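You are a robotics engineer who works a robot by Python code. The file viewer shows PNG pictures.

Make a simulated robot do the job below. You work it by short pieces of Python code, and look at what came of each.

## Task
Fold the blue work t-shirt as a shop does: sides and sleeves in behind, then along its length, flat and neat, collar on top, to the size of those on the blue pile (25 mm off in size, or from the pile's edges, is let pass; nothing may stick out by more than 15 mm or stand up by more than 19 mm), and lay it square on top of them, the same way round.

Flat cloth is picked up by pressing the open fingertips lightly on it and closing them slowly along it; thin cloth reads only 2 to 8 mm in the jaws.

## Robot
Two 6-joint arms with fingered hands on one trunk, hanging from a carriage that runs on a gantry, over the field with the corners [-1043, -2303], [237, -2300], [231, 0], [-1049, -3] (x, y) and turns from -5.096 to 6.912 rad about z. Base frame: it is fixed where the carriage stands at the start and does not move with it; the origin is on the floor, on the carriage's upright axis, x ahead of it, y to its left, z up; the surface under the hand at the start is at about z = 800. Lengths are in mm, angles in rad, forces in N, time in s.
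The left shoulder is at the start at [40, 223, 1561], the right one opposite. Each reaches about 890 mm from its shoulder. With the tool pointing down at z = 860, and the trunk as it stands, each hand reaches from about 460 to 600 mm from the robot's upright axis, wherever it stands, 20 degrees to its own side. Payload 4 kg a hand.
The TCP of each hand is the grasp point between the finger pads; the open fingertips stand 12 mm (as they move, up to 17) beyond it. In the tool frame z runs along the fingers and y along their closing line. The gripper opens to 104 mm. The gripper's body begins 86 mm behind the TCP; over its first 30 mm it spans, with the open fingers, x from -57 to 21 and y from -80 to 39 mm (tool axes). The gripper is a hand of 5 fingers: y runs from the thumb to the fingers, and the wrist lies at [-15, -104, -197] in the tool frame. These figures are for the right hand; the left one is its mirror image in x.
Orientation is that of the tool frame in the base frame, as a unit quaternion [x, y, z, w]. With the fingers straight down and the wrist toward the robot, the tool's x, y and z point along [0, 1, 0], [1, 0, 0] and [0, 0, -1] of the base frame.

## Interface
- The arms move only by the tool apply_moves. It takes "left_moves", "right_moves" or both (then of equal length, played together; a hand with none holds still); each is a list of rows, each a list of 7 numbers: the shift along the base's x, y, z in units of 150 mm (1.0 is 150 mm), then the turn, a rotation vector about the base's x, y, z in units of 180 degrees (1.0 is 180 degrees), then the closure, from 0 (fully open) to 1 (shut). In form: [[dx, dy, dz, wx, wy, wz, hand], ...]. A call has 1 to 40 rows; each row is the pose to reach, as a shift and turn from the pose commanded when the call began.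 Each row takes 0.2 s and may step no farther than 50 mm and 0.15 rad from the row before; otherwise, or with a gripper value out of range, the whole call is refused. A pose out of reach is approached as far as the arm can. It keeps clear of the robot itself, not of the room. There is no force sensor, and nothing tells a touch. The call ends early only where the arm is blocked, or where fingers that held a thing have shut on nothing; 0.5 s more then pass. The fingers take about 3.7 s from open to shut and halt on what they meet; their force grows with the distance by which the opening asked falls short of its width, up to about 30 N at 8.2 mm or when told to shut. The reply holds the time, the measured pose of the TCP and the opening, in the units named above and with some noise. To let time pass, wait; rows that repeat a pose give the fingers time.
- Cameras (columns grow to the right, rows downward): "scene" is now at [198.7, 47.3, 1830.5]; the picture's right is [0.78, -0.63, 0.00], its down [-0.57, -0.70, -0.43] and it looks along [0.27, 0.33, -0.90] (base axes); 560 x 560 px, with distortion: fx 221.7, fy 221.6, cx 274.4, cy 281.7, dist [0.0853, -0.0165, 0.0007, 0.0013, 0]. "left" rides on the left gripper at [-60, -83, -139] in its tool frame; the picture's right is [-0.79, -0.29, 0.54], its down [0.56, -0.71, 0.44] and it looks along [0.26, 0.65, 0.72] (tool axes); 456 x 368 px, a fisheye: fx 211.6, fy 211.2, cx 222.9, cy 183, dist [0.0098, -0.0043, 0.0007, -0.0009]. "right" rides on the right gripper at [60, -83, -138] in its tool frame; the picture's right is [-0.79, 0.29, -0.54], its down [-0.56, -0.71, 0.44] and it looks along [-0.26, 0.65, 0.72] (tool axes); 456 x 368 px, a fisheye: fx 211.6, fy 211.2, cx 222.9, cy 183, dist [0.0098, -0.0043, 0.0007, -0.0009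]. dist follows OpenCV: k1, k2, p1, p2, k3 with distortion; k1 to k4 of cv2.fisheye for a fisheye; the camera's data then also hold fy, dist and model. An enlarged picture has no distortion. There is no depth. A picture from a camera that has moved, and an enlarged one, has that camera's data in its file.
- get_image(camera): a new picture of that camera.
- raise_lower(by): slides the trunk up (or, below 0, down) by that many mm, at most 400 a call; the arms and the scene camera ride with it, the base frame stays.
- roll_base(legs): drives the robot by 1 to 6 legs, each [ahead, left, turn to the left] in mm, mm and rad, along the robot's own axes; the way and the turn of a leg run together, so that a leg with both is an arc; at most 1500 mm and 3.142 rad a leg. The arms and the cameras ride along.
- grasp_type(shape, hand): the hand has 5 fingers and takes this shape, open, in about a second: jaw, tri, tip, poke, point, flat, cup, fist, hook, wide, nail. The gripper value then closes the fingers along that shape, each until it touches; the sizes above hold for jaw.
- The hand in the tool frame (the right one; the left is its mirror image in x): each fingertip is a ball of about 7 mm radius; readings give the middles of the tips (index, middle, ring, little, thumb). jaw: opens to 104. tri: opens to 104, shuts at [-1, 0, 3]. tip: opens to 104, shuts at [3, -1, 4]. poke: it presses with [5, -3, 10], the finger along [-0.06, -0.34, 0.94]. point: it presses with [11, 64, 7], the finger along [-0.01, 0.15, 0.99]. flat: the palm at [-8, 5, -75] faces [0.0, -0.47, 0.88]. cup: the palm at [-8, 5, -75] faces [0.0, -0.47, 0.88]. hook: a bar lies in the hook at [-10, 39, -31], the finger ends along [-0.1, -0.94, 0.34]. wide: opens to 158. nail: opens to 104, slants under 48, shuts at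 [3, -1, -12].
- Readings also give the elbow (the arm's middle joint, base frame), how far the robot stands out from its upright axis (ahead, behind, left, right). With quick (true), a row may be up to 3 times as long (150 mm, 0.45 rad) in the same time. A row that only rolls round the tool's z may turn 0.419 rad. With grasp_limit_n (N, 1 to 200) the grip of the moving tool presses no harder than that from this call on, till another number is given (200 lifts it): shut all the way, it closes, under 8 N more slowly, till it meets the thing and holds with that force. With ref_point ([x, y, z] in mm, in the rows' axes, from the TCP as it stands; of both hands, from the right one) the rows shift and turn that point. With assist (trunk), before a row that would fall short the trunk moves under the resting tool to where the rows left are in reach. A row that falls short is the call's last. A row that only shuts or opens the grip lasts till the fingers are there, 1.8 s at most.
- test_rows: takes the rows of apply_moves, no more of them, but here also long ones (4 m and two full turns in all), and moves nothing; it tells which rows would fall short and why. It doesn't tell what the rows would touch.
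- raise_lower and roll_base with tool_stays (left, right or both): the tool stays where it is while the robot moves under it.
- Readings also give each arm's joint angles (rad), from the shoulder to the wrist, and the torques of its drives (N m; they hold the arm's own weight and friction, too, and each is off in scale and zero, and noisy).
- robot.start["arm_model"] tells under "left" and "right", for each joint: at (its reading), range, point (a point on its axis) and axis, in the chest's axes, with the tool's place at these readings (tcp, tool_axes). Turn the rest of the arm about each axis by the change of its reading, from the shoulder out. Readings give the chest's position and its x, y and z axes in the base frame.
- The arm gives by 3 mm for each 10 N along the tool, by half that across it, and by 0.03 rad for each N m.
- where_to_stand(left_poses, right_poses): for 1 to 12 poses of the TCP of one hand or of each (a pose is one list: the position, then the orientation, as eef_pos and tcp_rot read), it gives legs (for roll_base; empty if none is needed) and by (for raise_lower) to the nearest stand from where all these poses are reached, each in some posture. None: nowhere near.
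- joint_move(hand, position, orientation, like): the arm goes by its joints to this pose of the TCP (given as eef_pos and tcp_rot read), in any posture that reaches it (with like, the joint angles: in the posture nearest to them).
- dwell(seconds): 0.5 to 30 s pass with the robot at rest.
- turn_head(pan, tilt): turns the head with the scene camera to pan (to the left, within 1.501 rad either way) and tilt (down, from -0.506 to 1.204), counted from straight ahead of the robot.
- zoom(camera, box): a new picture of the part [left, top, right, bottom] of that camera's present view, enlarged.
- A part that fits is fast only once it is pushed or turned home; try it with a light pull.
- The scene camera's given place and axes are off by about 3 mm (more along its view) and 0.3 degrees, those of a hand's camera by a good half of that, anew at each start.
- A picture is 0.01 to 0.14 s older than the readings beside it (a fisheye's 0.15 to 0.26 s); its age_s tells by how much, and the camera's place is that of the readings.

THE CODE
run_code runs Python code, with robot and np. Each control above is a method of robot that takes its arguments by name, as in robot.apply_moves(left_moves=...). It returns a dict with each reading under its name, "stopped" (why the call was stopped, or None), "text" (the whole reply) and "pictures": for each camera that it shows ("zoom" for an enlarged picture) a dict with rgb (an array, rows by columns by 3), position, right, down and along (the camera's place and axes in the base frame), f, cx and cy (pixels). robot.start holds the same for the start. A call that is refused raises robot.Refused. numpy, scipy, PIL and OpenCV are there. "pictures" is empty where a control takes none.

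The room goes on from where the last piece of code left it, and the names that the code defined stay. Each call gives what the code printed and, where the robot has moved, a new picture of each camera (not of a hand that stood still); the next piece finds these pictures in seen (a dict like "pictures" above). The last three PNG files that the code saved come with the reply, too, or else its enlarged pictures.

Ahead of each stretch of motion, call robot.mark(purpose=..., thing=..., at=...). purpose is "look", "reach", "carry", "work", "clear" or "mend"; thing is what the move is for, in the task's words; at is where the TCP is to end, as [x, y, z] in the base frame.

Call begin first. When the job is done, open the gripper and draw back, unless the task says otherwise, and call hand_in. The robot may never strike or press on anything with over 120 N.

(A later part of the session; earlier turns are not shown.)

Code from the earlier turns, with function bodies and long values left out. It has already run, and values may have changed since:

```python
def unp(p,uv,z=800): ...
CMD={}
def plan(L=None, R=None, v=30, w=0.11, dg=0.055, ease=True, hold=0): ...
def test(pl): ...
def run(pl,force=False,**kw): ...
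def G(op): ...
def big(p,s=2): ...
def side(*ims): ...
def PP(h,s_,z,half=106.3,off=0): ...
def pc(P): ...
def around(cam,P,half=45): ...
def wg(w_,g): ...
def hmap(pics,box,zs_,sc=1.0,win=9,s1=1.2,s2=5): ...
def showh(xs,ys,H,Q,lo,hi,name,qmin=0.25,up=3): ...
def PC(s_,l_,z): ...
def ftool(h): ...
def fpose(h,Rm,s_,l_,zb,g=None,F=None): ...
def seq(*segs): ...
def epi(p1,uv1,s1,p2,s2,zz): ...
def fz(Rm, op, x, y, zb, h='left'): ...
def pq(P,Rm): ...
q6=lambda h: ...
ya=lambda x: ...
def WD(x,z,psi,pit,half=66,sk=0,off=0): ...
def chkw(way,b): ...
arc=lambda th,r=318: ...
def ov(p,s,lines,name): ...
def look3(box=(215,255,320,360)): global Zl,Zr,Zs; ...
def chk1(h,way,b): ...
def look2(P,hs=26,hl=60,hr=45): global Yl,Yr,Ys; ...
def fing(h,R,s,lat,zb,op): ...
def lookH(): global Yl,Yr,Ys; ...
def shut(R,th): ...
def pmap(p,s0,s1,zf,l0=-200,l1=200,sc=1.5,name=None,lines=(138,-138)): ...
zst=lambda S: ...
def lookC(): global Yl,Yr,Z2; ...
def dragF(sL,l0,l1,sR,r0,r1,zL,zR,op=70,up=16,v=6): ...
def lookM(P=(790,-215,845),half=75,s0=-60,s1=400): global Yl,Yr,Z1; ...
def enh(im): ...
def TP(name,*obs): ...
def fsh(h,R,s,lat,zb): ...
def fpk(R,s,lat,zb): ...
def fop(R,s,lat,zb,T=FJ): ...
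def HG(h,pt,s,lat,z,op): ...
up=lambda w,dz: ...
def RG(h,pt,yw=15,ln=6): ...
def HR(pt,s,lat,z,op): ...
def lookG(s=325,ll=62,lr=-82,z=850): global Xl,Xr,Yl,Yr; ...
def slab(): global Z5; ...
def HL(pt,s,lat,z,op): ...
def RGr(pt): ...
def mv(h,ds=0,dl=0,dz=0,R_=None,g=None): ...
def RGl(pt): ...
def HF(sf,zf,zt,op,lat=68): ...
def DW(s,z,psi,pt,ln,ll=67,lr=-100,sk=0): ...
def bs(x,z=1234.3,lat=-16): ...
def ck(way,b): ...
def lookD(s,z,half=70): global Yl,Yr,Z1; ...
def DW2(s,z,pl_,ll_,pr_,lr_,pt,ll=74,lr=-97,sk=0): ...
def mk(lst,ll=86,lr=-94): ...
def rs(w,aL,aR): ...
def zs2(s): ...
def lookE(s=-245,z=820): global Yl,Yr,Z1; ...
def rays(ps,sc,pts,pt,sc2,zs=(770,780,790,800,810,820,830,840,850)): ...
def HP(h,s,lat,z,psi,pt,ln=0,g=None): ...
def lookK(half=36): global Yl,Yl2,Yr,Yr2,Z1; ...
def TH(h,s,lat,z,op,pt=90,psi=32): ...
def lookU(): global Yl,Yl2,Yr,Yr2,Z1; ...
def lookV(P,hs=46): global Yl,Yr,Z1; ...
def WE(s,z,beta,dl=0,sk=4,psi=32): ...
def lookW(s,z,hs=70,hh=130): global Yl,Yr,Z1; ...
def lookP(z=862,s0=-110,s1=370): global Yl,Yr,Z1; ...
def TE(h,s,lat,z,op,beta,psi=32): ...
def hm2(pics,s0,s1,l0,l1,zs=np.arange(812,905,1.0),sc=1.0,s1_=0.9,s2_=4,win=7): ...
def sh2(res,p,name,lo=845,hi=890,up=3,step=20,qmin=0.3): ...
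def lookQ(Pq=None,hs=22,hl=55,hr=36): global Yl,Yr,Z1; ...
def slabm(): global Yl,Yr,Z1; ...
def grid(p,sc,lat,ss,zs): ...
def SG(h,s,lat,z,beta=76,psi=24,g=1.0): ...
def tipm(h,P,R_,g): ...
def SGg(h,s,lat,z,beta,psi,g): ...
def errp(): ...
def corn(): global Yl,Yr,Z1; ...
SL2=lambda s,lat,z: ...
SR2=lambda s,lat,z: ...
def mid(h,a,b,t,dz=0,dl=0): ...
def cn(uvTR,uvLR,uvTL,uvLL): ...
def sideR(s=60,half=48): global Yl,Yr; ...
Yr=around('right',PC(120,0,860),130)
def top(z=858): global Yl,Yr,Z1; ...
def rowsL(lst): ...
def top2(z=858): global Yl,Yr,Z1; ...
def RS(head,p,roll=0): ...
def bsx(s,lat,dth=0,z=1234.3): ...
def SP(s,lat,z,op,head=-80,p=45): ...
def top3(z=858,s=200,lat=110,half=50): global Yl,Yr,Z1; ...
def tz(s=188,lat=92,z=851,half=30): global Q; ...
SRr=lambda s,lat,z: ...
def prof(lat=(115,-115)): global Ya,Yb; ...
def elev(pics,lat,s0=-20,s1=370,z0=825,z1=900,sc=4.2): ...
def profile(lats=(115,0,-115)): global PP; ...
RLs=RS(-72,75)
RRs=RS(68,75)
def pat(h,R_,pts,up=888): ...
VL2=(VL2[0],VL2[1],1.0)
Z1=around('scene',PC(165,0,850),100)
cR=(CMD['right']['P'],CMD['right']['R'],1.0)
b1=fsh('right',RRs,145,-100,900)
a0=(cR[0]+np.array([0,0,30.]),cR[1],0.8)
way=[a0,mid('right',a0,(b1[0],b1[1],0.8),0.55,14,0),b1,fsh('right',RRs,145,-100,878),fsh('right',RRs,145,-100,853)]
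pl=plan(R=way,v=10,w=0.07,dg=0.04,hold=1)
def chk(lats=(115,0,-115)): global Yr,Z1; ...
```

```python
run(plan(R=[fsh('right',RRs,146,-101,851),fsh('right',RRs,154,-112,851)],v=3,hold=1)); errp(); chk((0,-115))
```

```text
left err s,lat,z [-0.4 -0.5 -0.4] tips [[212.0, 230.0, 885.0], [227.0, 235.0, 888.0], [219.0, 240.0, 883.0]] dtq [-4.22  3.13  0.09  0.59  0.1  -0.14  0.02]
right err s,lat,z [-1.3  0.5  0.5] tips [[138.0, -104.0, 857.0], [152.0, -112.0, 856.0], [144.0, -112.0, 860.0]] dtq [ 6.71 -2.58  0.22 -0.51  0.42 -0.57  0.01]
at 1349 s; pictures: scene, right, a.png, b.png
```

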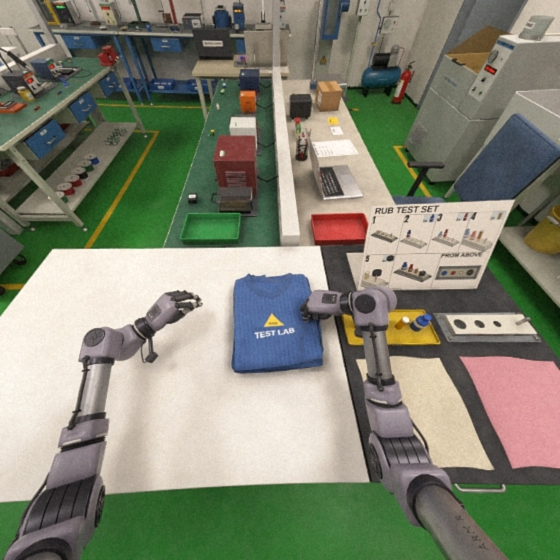

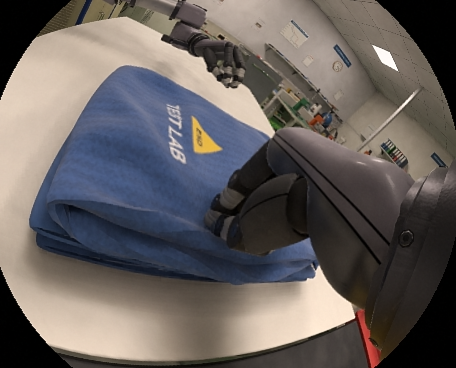

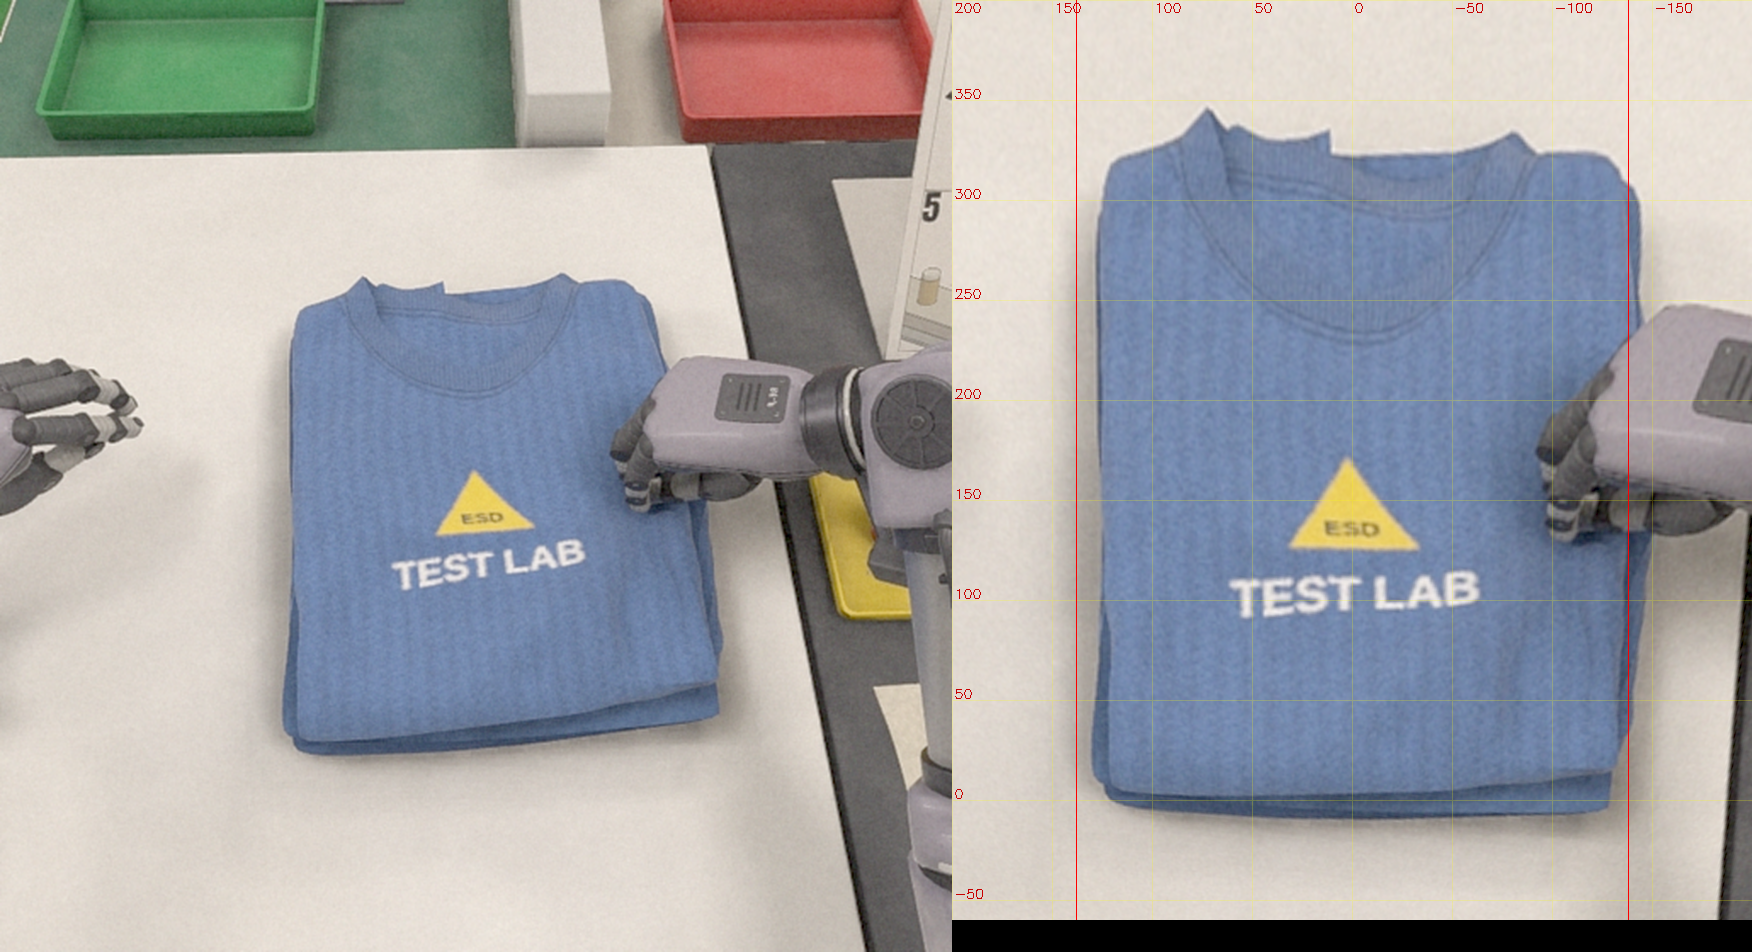

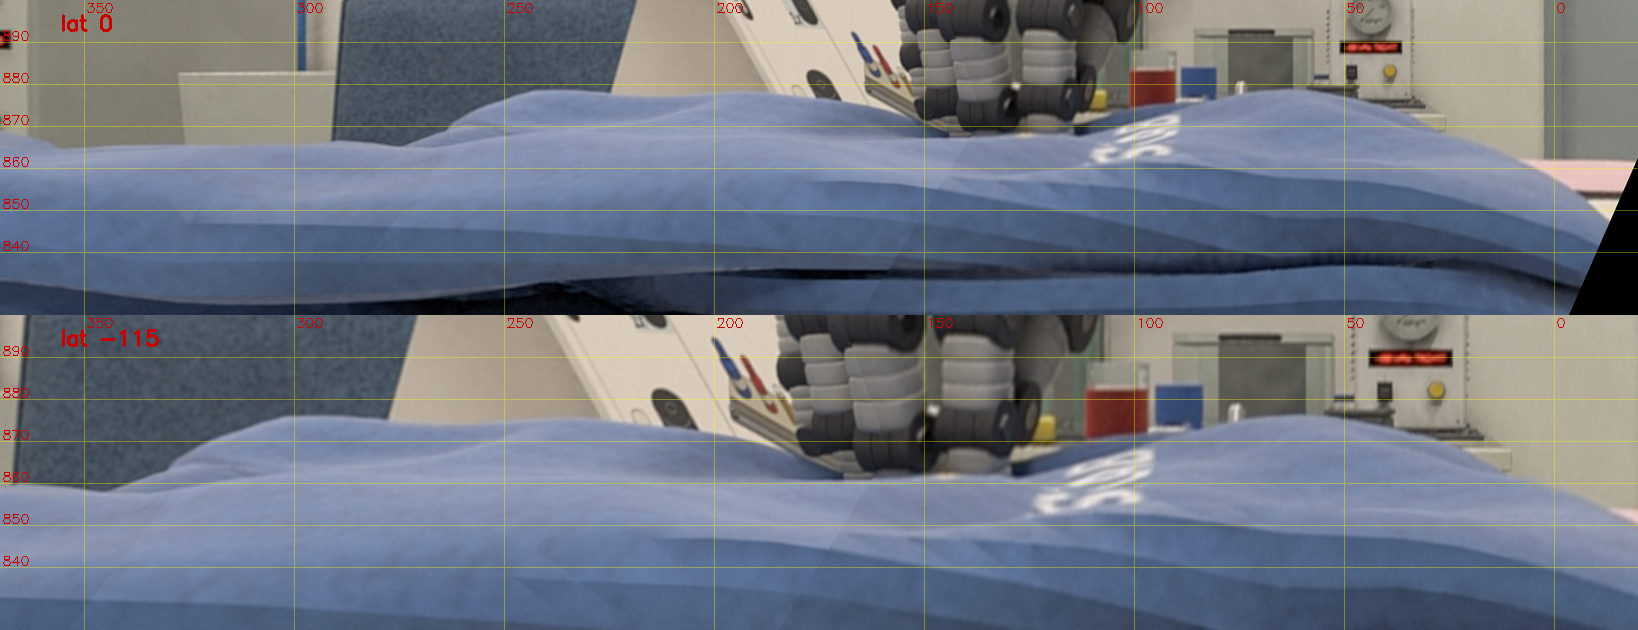

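```python
F=lambda s,l,z: fsh('right',RRs,s,l,z)
way=[F(154,-112,884),F(222,-110,888),F(222,-110,853),F(225,-114,852),F(225,-114,884),F(278,-108,888),F(278,-108,853),F(283,-111,852),F(283,-111,890),F(170,-112,900),F(66,-110,892),F(64,-110,855),F(63,-112,854),F(63,-112,888),F(90,-150,920)]
pl=plan(R=way,v=10,w=0.07); print(test(pl),len(pl['right']))
robot.mark(purpose='work',thing='blue work t-shirt (pat its right edge flat)',at=[float(x) for x in F(63,-112,854)[0]])
run(pl); errp(); chk()
```

```text
['every row is in reach'] 67
left err s,lat,z [-0.4 -0.3 -0.4] tips [[212.0, 230.0, 885.0], [227.0, 235.0, 888.0], [219.0, 240.0, 883.0]] dtq [-4.32  2.69  0.34  0.54  0.14 -0.17  0.03]
right err s,lat,z [-1.3 -0.2 -0.2] tips [[72.0, -152.0, 924.0], [90.0, -146.0, 925.0], [82.0, -154.0, 930.0]] dtq [ 4.87  0.57 -0.05 -0.77  0.82 -0.26 -0.02]
at 1363 s; pictures: scene, right, a.png, b.png
```

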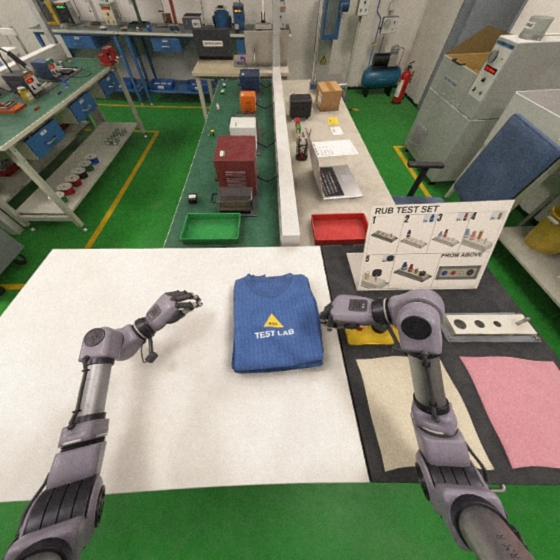

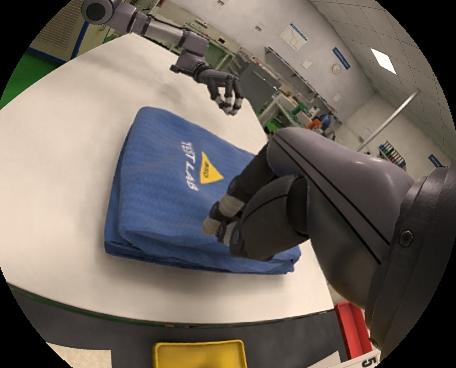

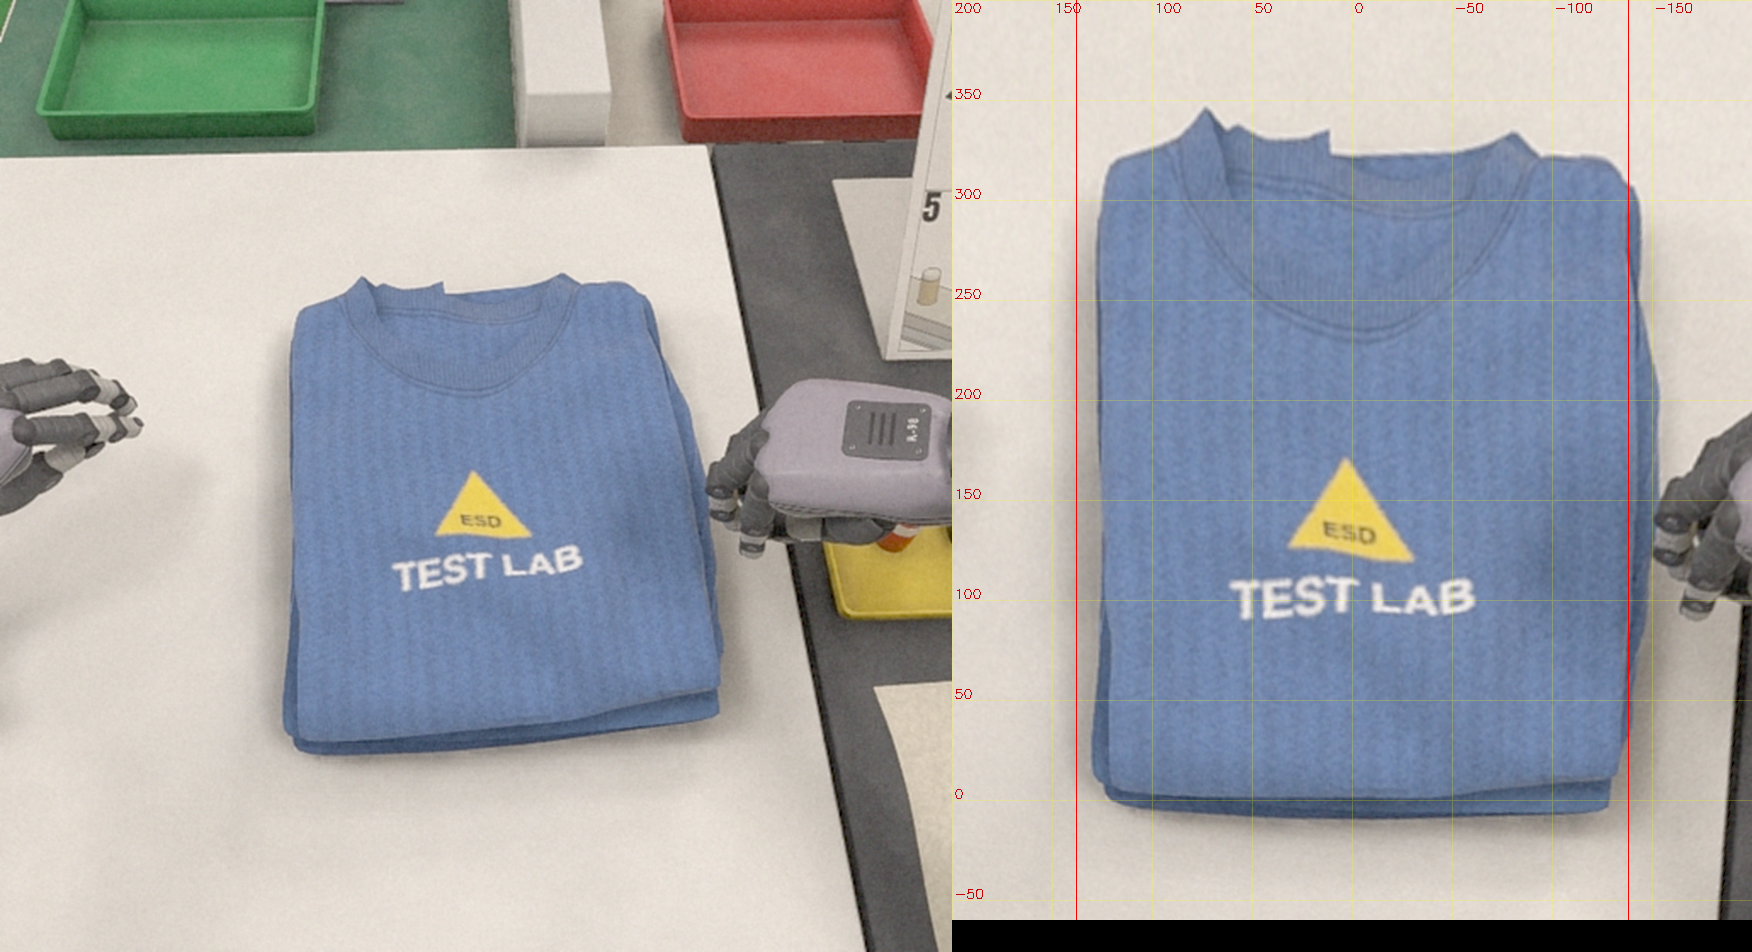

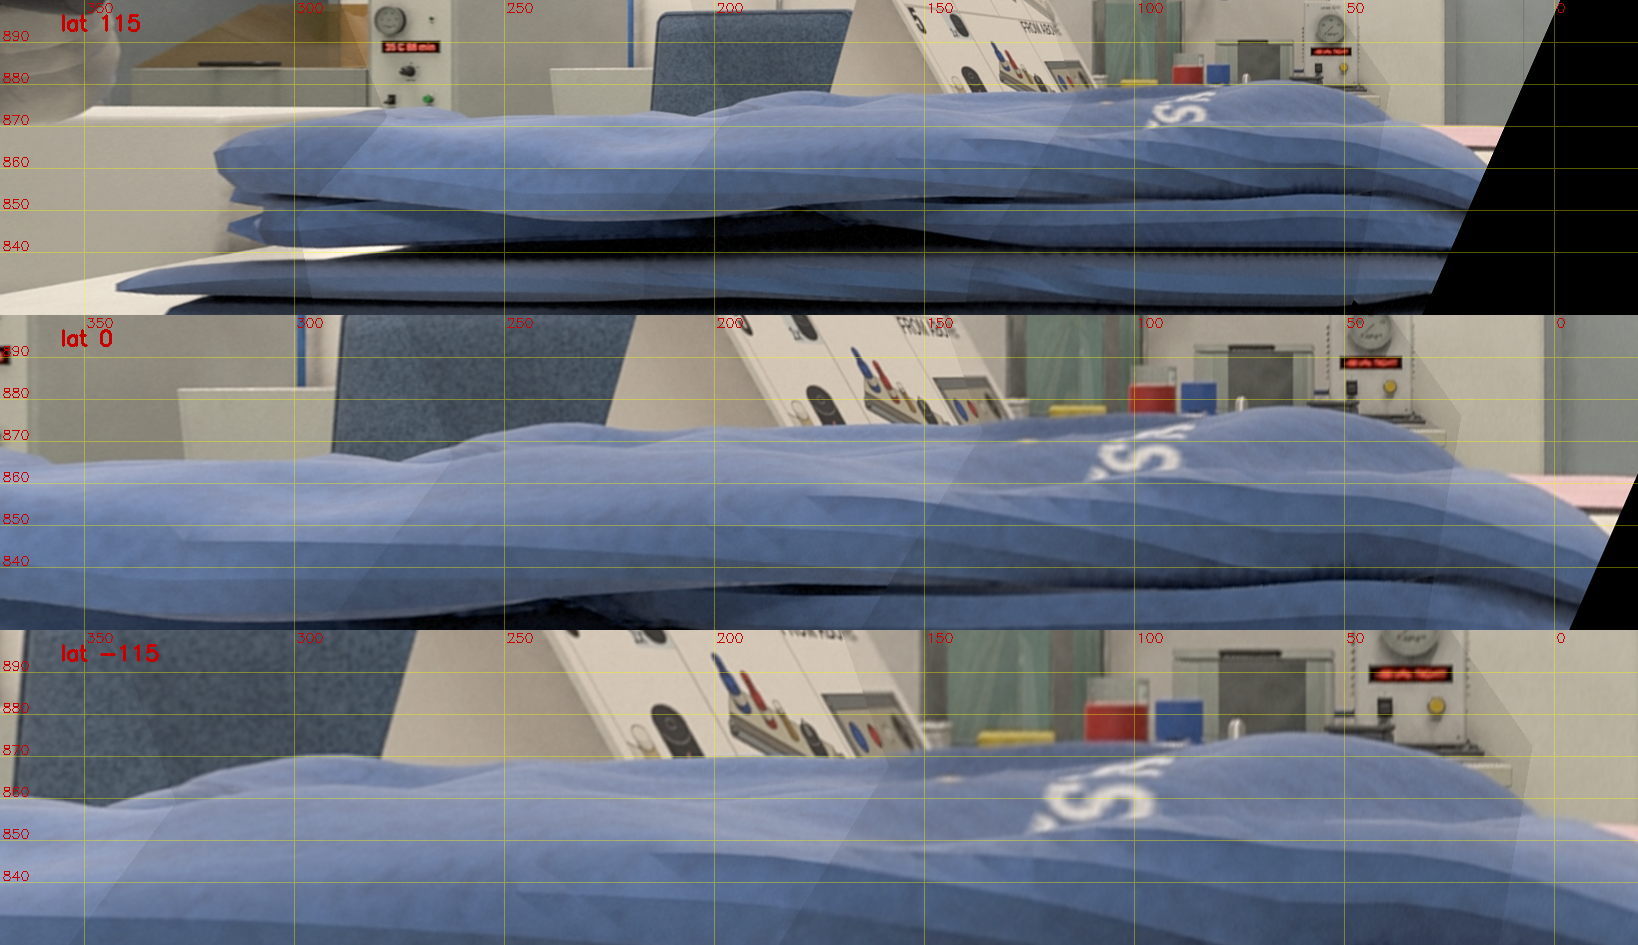

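```python
way=[F(112,-98,895),F(112,-98,852),F(113,-101,851),F(117,-113,851),F(117,-113,885),F(215,-100,890),F(215,-100,852),F(216,-103,851),F(219,-113,851),F(219,-113,888),F(150,-165,925)]
pl=plan(R=way,v=8,w=0.07); print(test(pl),len(pl['right']))
robot.mark(purpose='work',thing='blue work t-shirt (smooth its top layer to the right)',at=[float(x) for x in F(219,-113,851)[0]])
run(pl); errp(); chk()
```

```text
['every row is in reach'] 57
left err s,lat,z [-0.3 -0.6 -0.4] tips [[212.0, 230.0, 885.0], [228.0, 234.0, 889.0], [219.0, 241.0, 883.0]] dtq [-4.7   2.75  0.18  0.64  0.13 -0.08  0.03]
right err s,lat,z [-1.1 -0.3 -0.6] tips [[132.0, -166.0, 930.0], [150.0, -162.0, 928.0], [144.0, -169.0, 935.0]] dtq [ 7.39 -0.67  0.55 -0.61  0.85 -0.47  0.  ]
at 1376 s; pictures: scene, right, a.png, b.png
```

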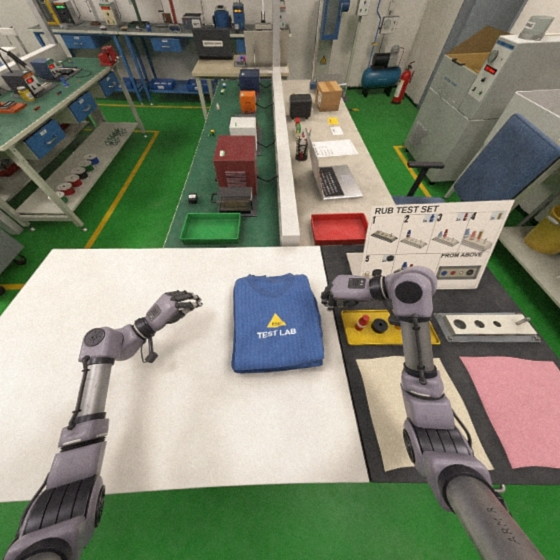

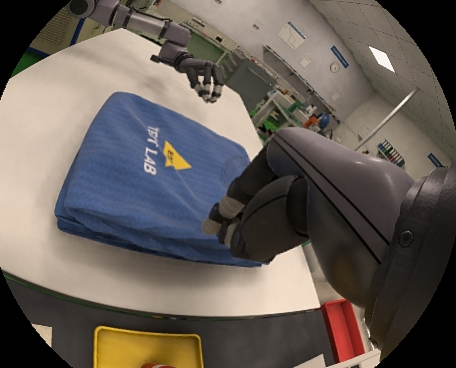

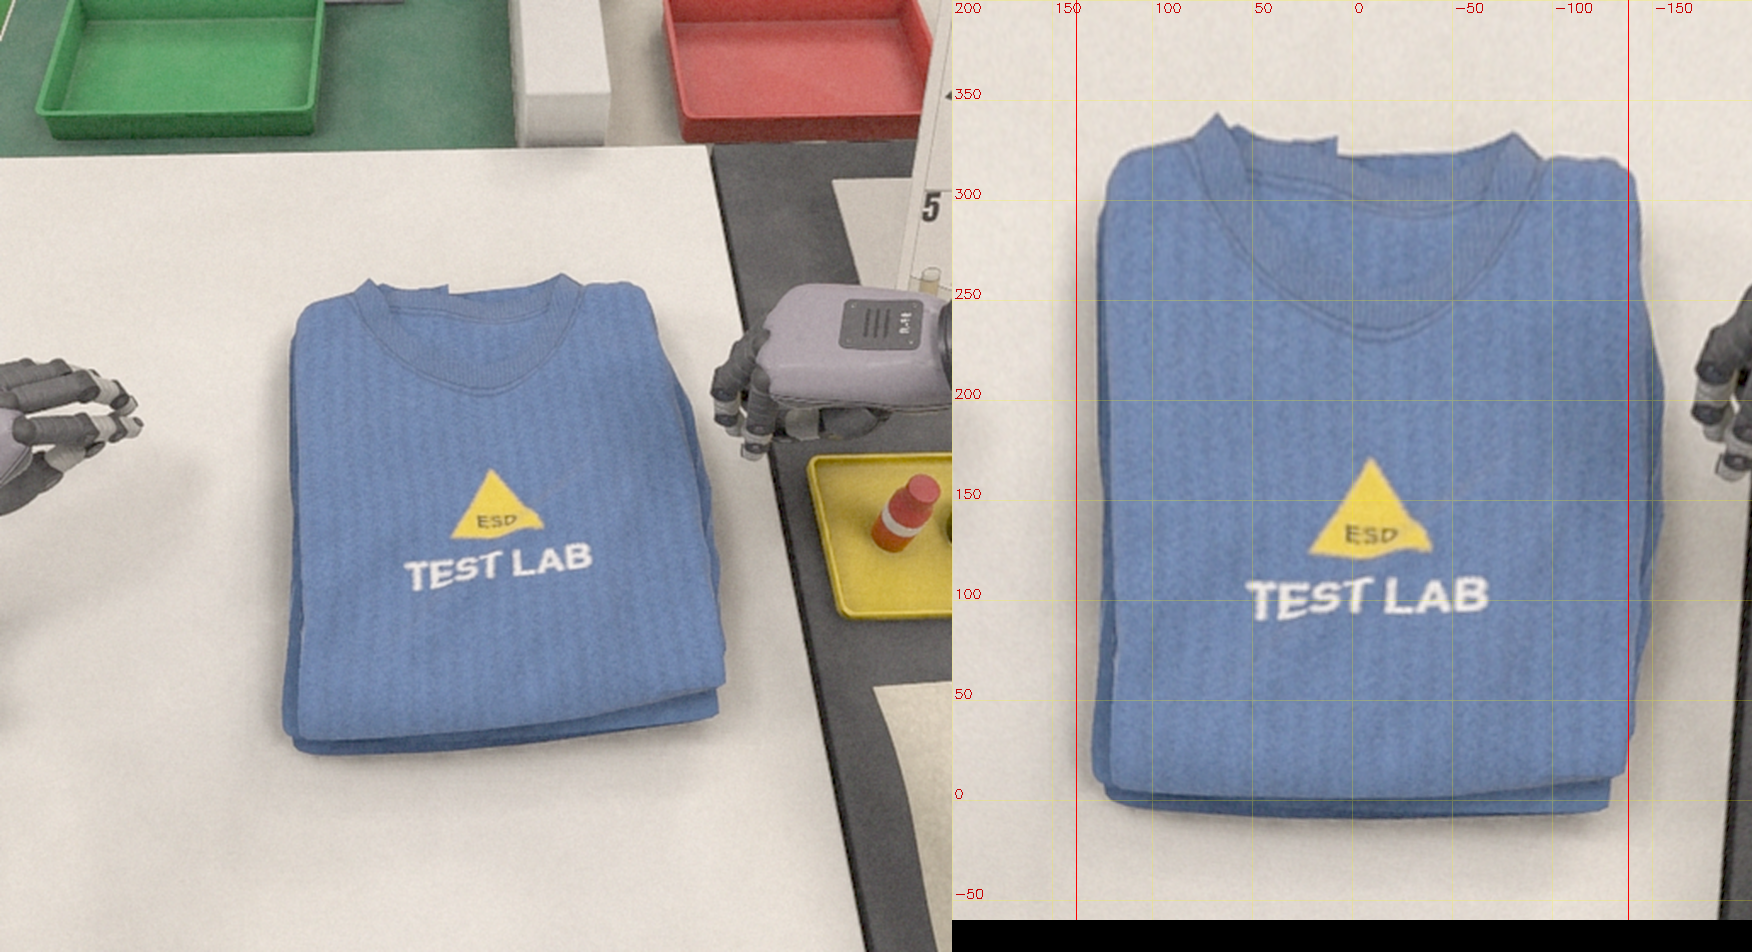

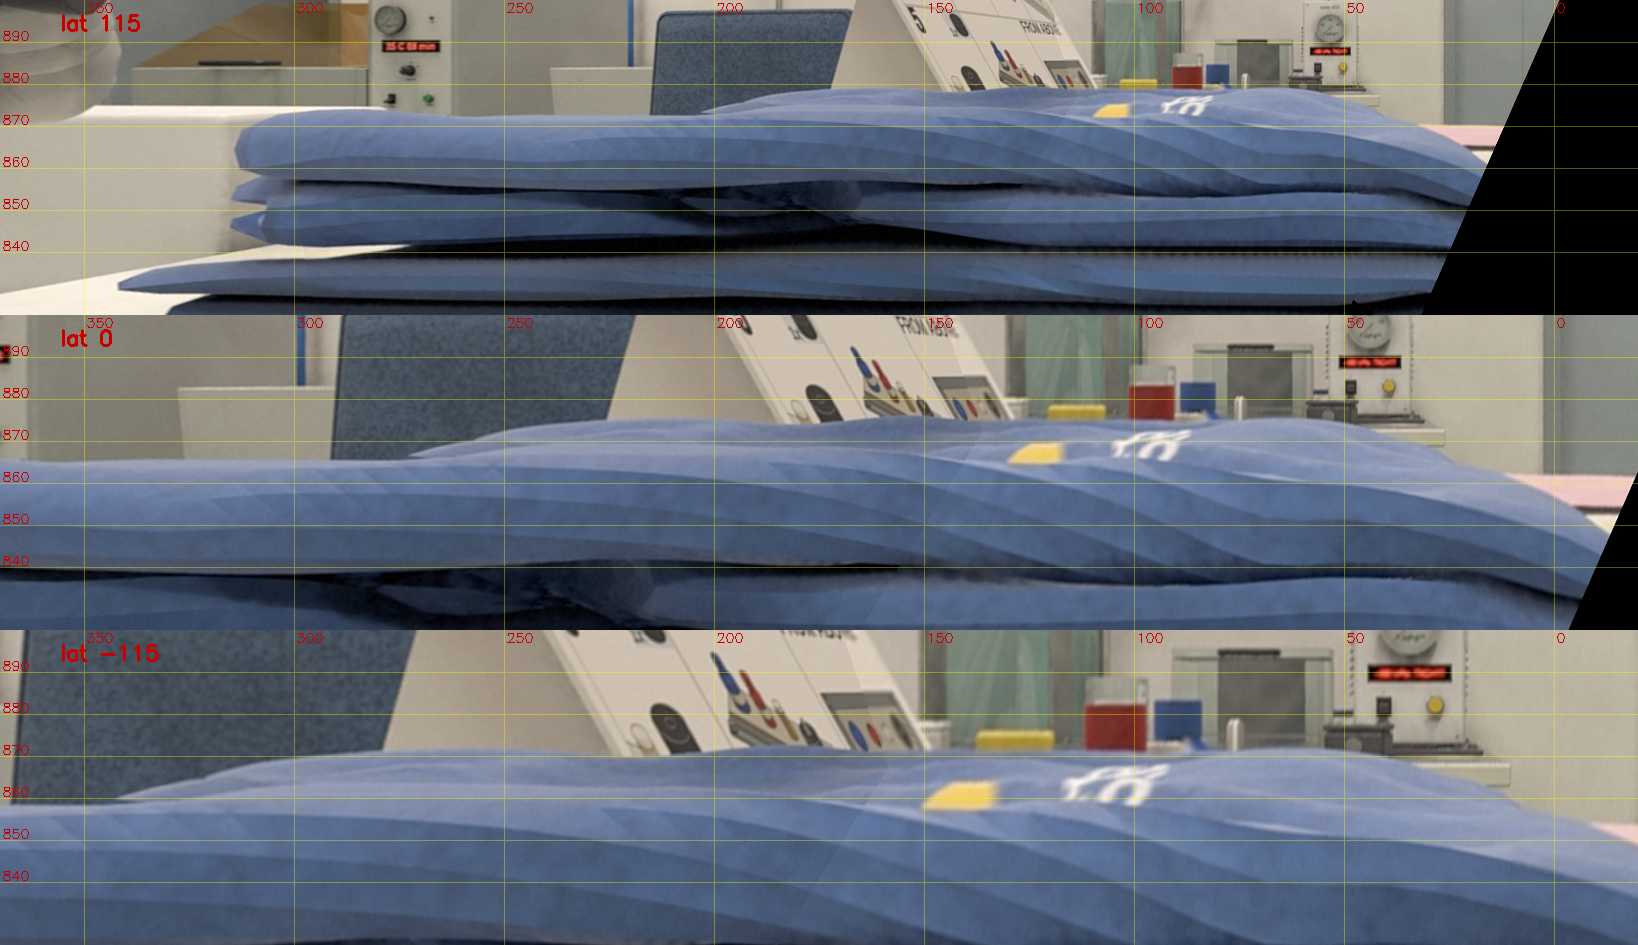

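```python
cR=(CMD['right']['P'],CMD['right']['R'],1.0); b1=SRr(205,-176,885)
way=[mid('right',(cR[0],cR[1],0.8),(b1[0],b1[1],0.8),0.5,14,0),b1,SRr(208,-172,849)]
pl=plan(R=way,v=10,w=0.07,dg=0.04,hold=2); print(test(pl),len(pl['right']))
for i in range(0,len(pl['right']),3):
    P,R_,g=pl['right'][i]; print(i,[tuple(np.round(pc(t_)).astype(int).tolist()) for t_ in tipm('right',P,R_,g)[[0,3,4]]],'b3',pc(P+R_@np.array([-57,-80,-86.])),'kn',pc(P+R_@np.array([-61,45,-60.])))
print('sign corner',pc(unp(Z1,np.array([885,359])/1.7,800)))
```

```text
['every row is in reach'] 24
0 [(138, -156, 932), (184, -179, 947), (137, -174, 928)] b3 [ 153.2 -281.5  994.5] kn [ 207.6 -166.1 1002.6]
3 [(153, -154, 932), (196, -187, 944), (143, -180, 924)] b3 [ 145.5 -288.9  984.7] kn [ 219.4 -185.4  997.2]
6 [(168, -156, 929), (206, -198, 938), (150, -184, 918)] b3 [ 136.5 -292.7  972.3] kn [ 228.6 -205.5  988. ]
9 [(182, -161, 924), (212, -209, 928), (158, -184, 912)] b3 [ 127.5 -292.3  959.5] kn [ 234.5 -224.5  976.3]
12 [(193, -168, 915), (212, -220, 914), (170, -182, 904)] b3 [ 118.5 -287.8  945.6] kn [ 236.6 -241.9  961.4]
15 [(201, -174, 900), (211, -227, 895), (184, -182, 893)] b3 [ 111.3 -279.7  928.2] kn [ 236.4 -257.2  941.2]
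18 [(207, -175, 873), (213, -228, 866), (193, -182, 867)] b3 [ 112.3 -275.1  900.3] kn [ 238.8 -261.6  911.8]
21 [(208, -172, 849), (214, -225, 843), (194, -178, 843)] b3 [ 113.6 -271.8  876.7] kn [ 240.2 -258.4  888.2]
sign corner [ 267.7 -335.3  800. ]
at 1376 s; pictures: scene
```

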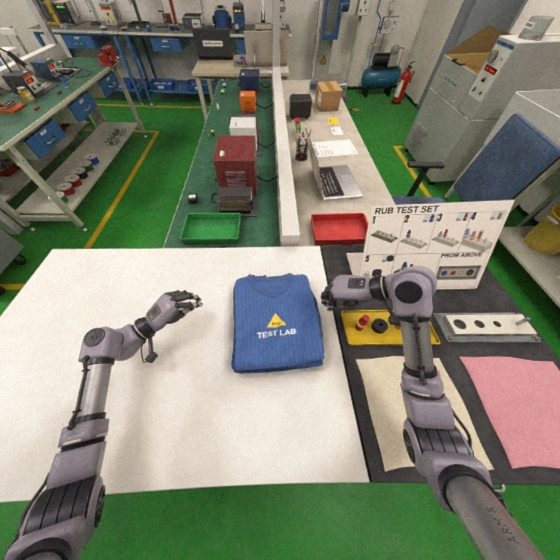

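```python
SRr=lambda s,lat,z: SG('right',s,lat,z,72,23)
b1=SRr(210,-168,888)
way=[mid('right',(cR[0],cR[1],0.8),(b1[0],b1[1],0.8),0.5,14,0),b1,SRr(212,-167,850)]
pl=plan(R=way,v=10,w=0.07,dg=0.04,hold=2); print(test(pl))
P,R_,g=way[-1]; print('b3',pc(P+R_@np.array([-57,-80,-86.])))
robot.mark(purpose='work',thing='blue work t-shirt (tuck in the under half\'s right fold)',at=[float(x) for x in SRr(212,-146,849)[0]])
run(pl); errp()
Yr=around('right',PC(170,-150,850),60); Z1=around('scene',PC(165,-150,850),50)
side(big(Yr,1.8),big(Z1,1.5)).save('/tmp/b.png')
```

```text
['every row is in reach']
b3 [ 118.2 -263.5  889.1]
left err s,lat,z [-0.4 -0.5 -0.4] tips [[212.0, 230.0, 885.0], [228.0, 234.0, 889.0], [219.0, 241.0, 883.0]] dtq [-4.45  3.08  0.27  0.33  0.1  -0.13  0.  ]
right err s,lat,z [-1.6  0.  -0.5] tips [[207.0, -167.0, 849.0], [208.0, -182.0, 843.0], [197.0, -175.0, 845.0]] dtq [ 6.1  -3.21  0.06  0.07  0.11 -0.24  0.23]
at 1381 s; pictures: scene, right, b.png
```

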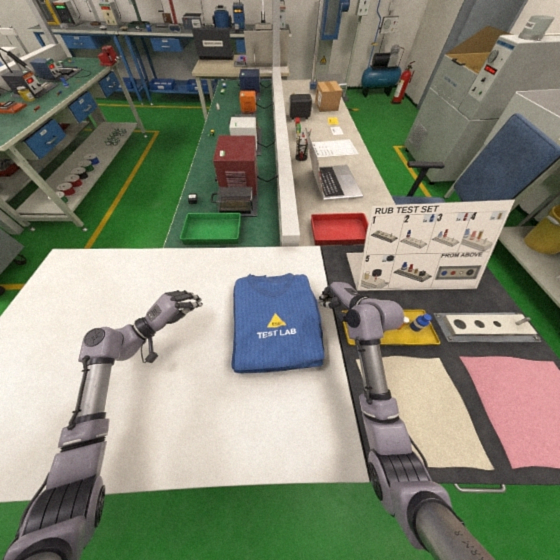

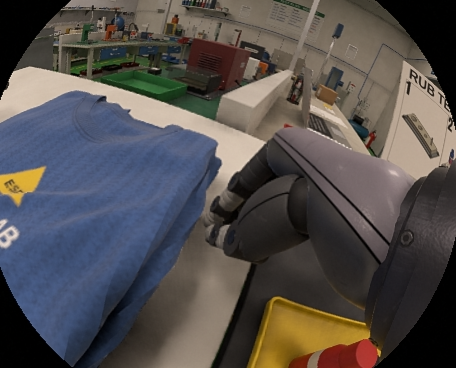

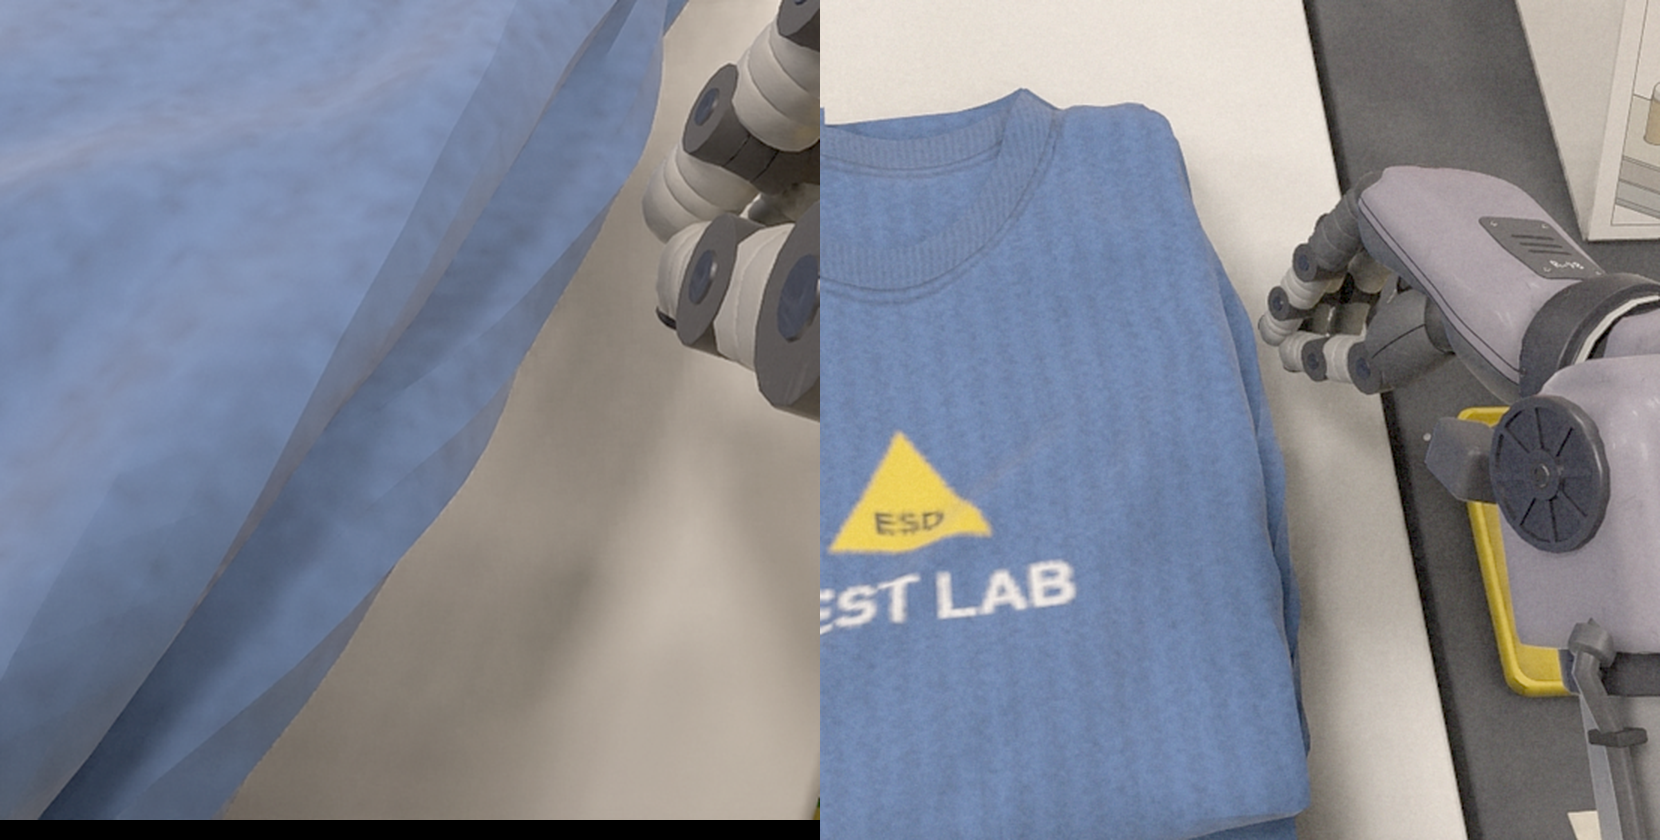

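```python
way=[]
for s,l in((210,-143),(142,-141),(108,-139),(176,-141)):
    way+=[SRr(s,-164,850),SRr(s,l,849.5),SRr(s,l+0.05,849.5),SRr(s,-163,850)]
way+=[SRr(150,-166,880),SRr(60,-172,925)]
pl=plan(R=way,v=8); print(test(pl),len(pl['right']))
run(pl); errp(); chk((0,-125))
Yr=around('right',PC(170,-145,850),60); big(Yr,2).save('/tmp/c.png')
```

```text
['every row is in reach'] 64
left err s,lat,z [-0.2 -0.5 -0.3] tips [[212.0, 230.0, 886.0], [228.0, 234.0, 889.0], [219.0, 241.0, 883.0]] dtq [-4.66  3.13  0.39  0.63  0.1  -0.11  0.  ]
right err s,lat,z [-1.5 -0.3 -0.9] tips [[54.0, -173.0, 923.0], [61.0, -186.0, 917.0], [50.0, -186.0, 921.0]] dtq [ 0.74 -2.27  0.4  -0.04  0.04  0.    0.  ]
at 1394 s; pictures: scene, right, a.png, b.png, c.png
```

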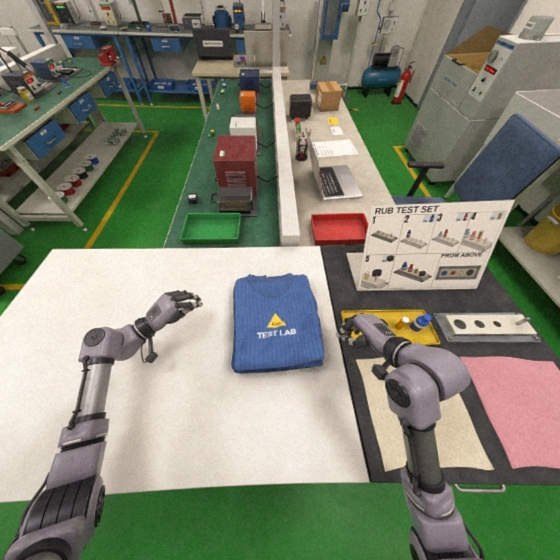

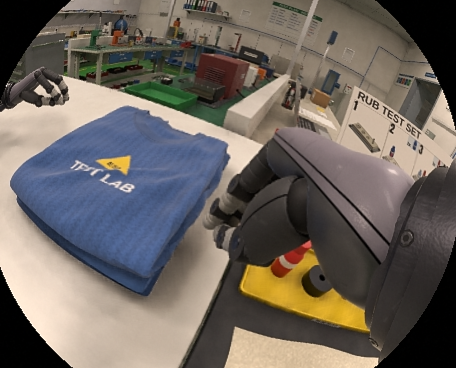

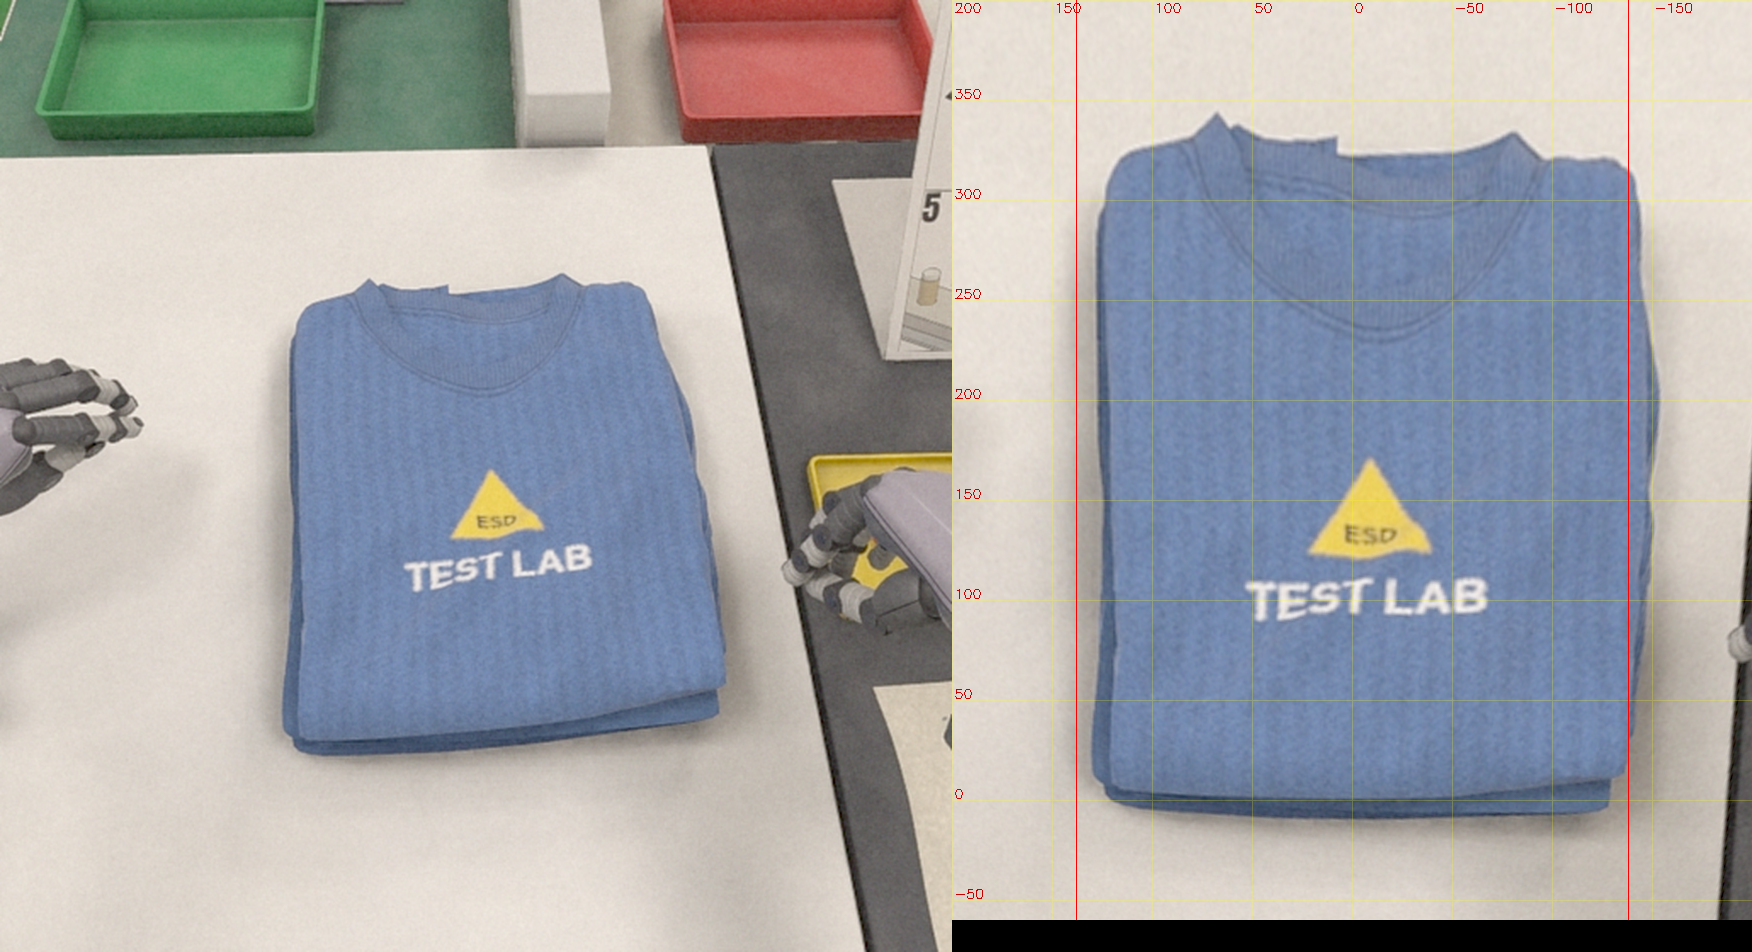

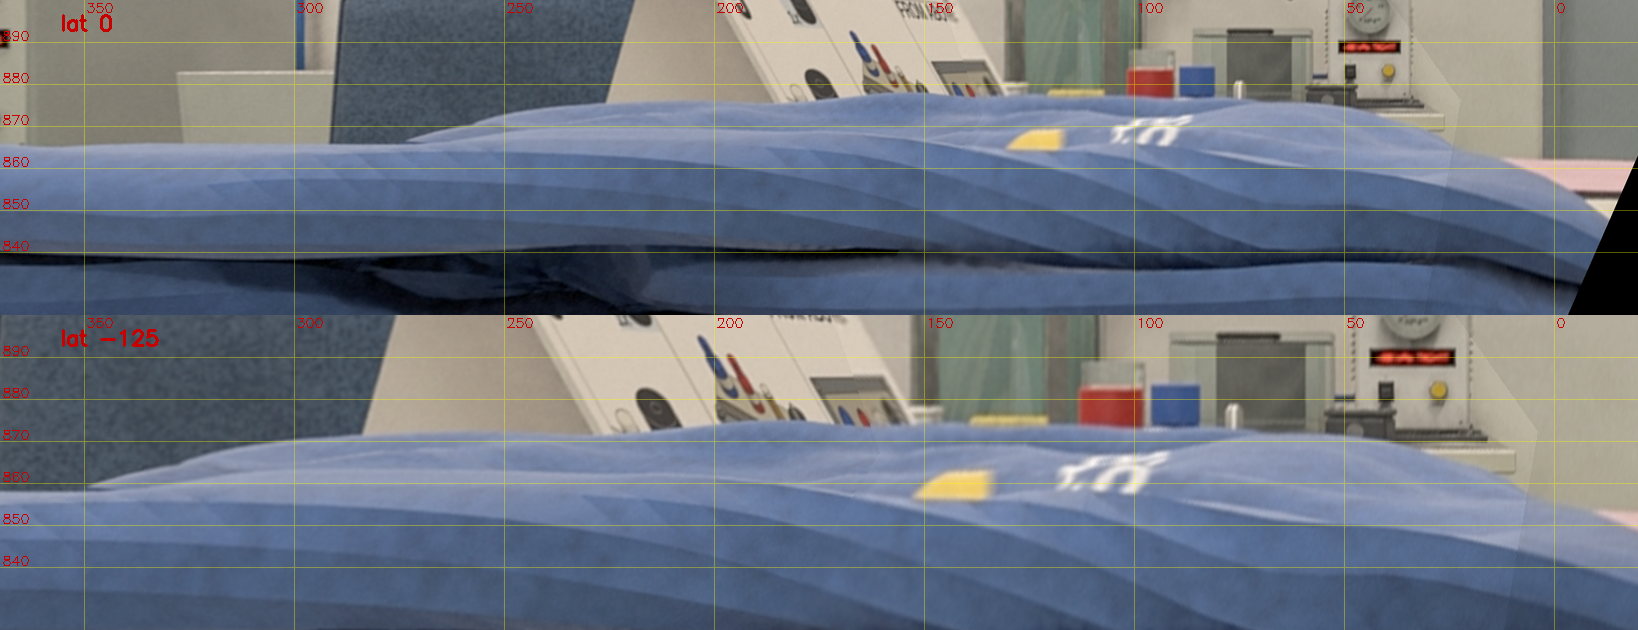

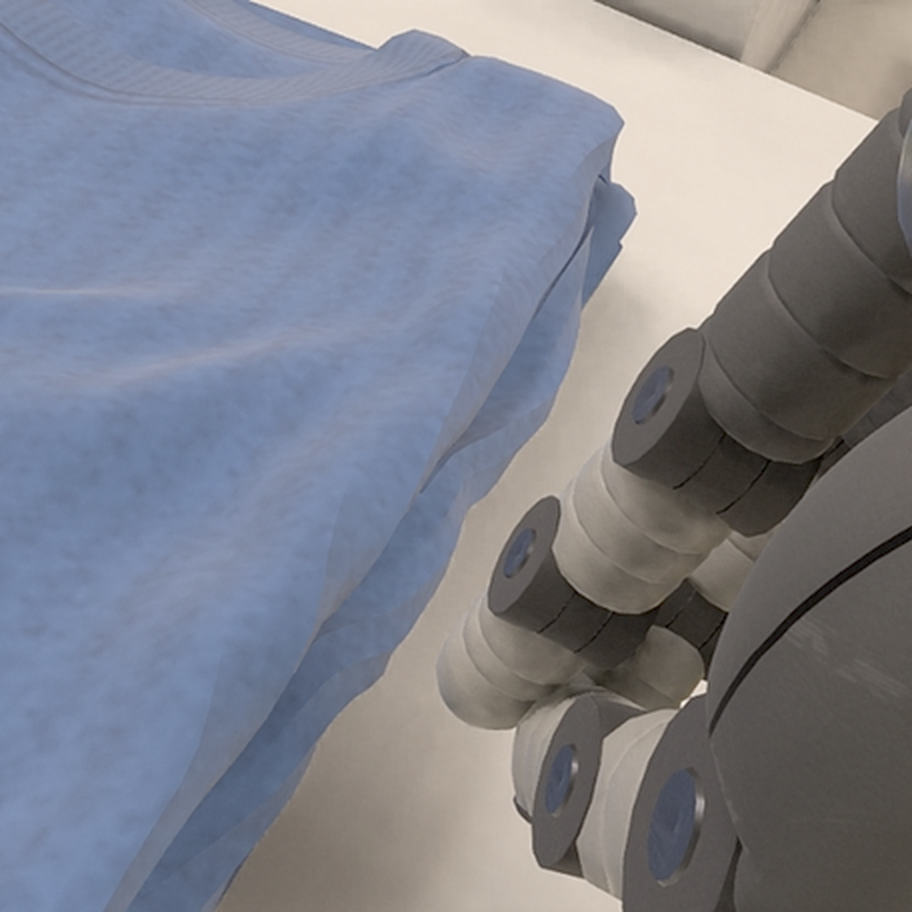

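```python
Za=around('scene',PC(330,0,855),50); Zb=around('scene',PC(0,0,845),62)
Yr=around('right',PC(330,-10,855),50); Yl=around('left',PC(330,30,855),34)
side(big(Za,1.6),big(Zb,1.6)).save('/tmp/a.png'); side(big(Yl,1.8),big(Yr,1.8)).save('/tmp/b.png')
print(pc(Za['position']),pc(Yr['position']),pc(Yl['position']))
```

```text
[-168.5   26.3 1515.6] [ -61.5 -180.3 1053.3] [ 71.4 333.  886.2]
at 1394 s; pictures: a.png, b.png
```

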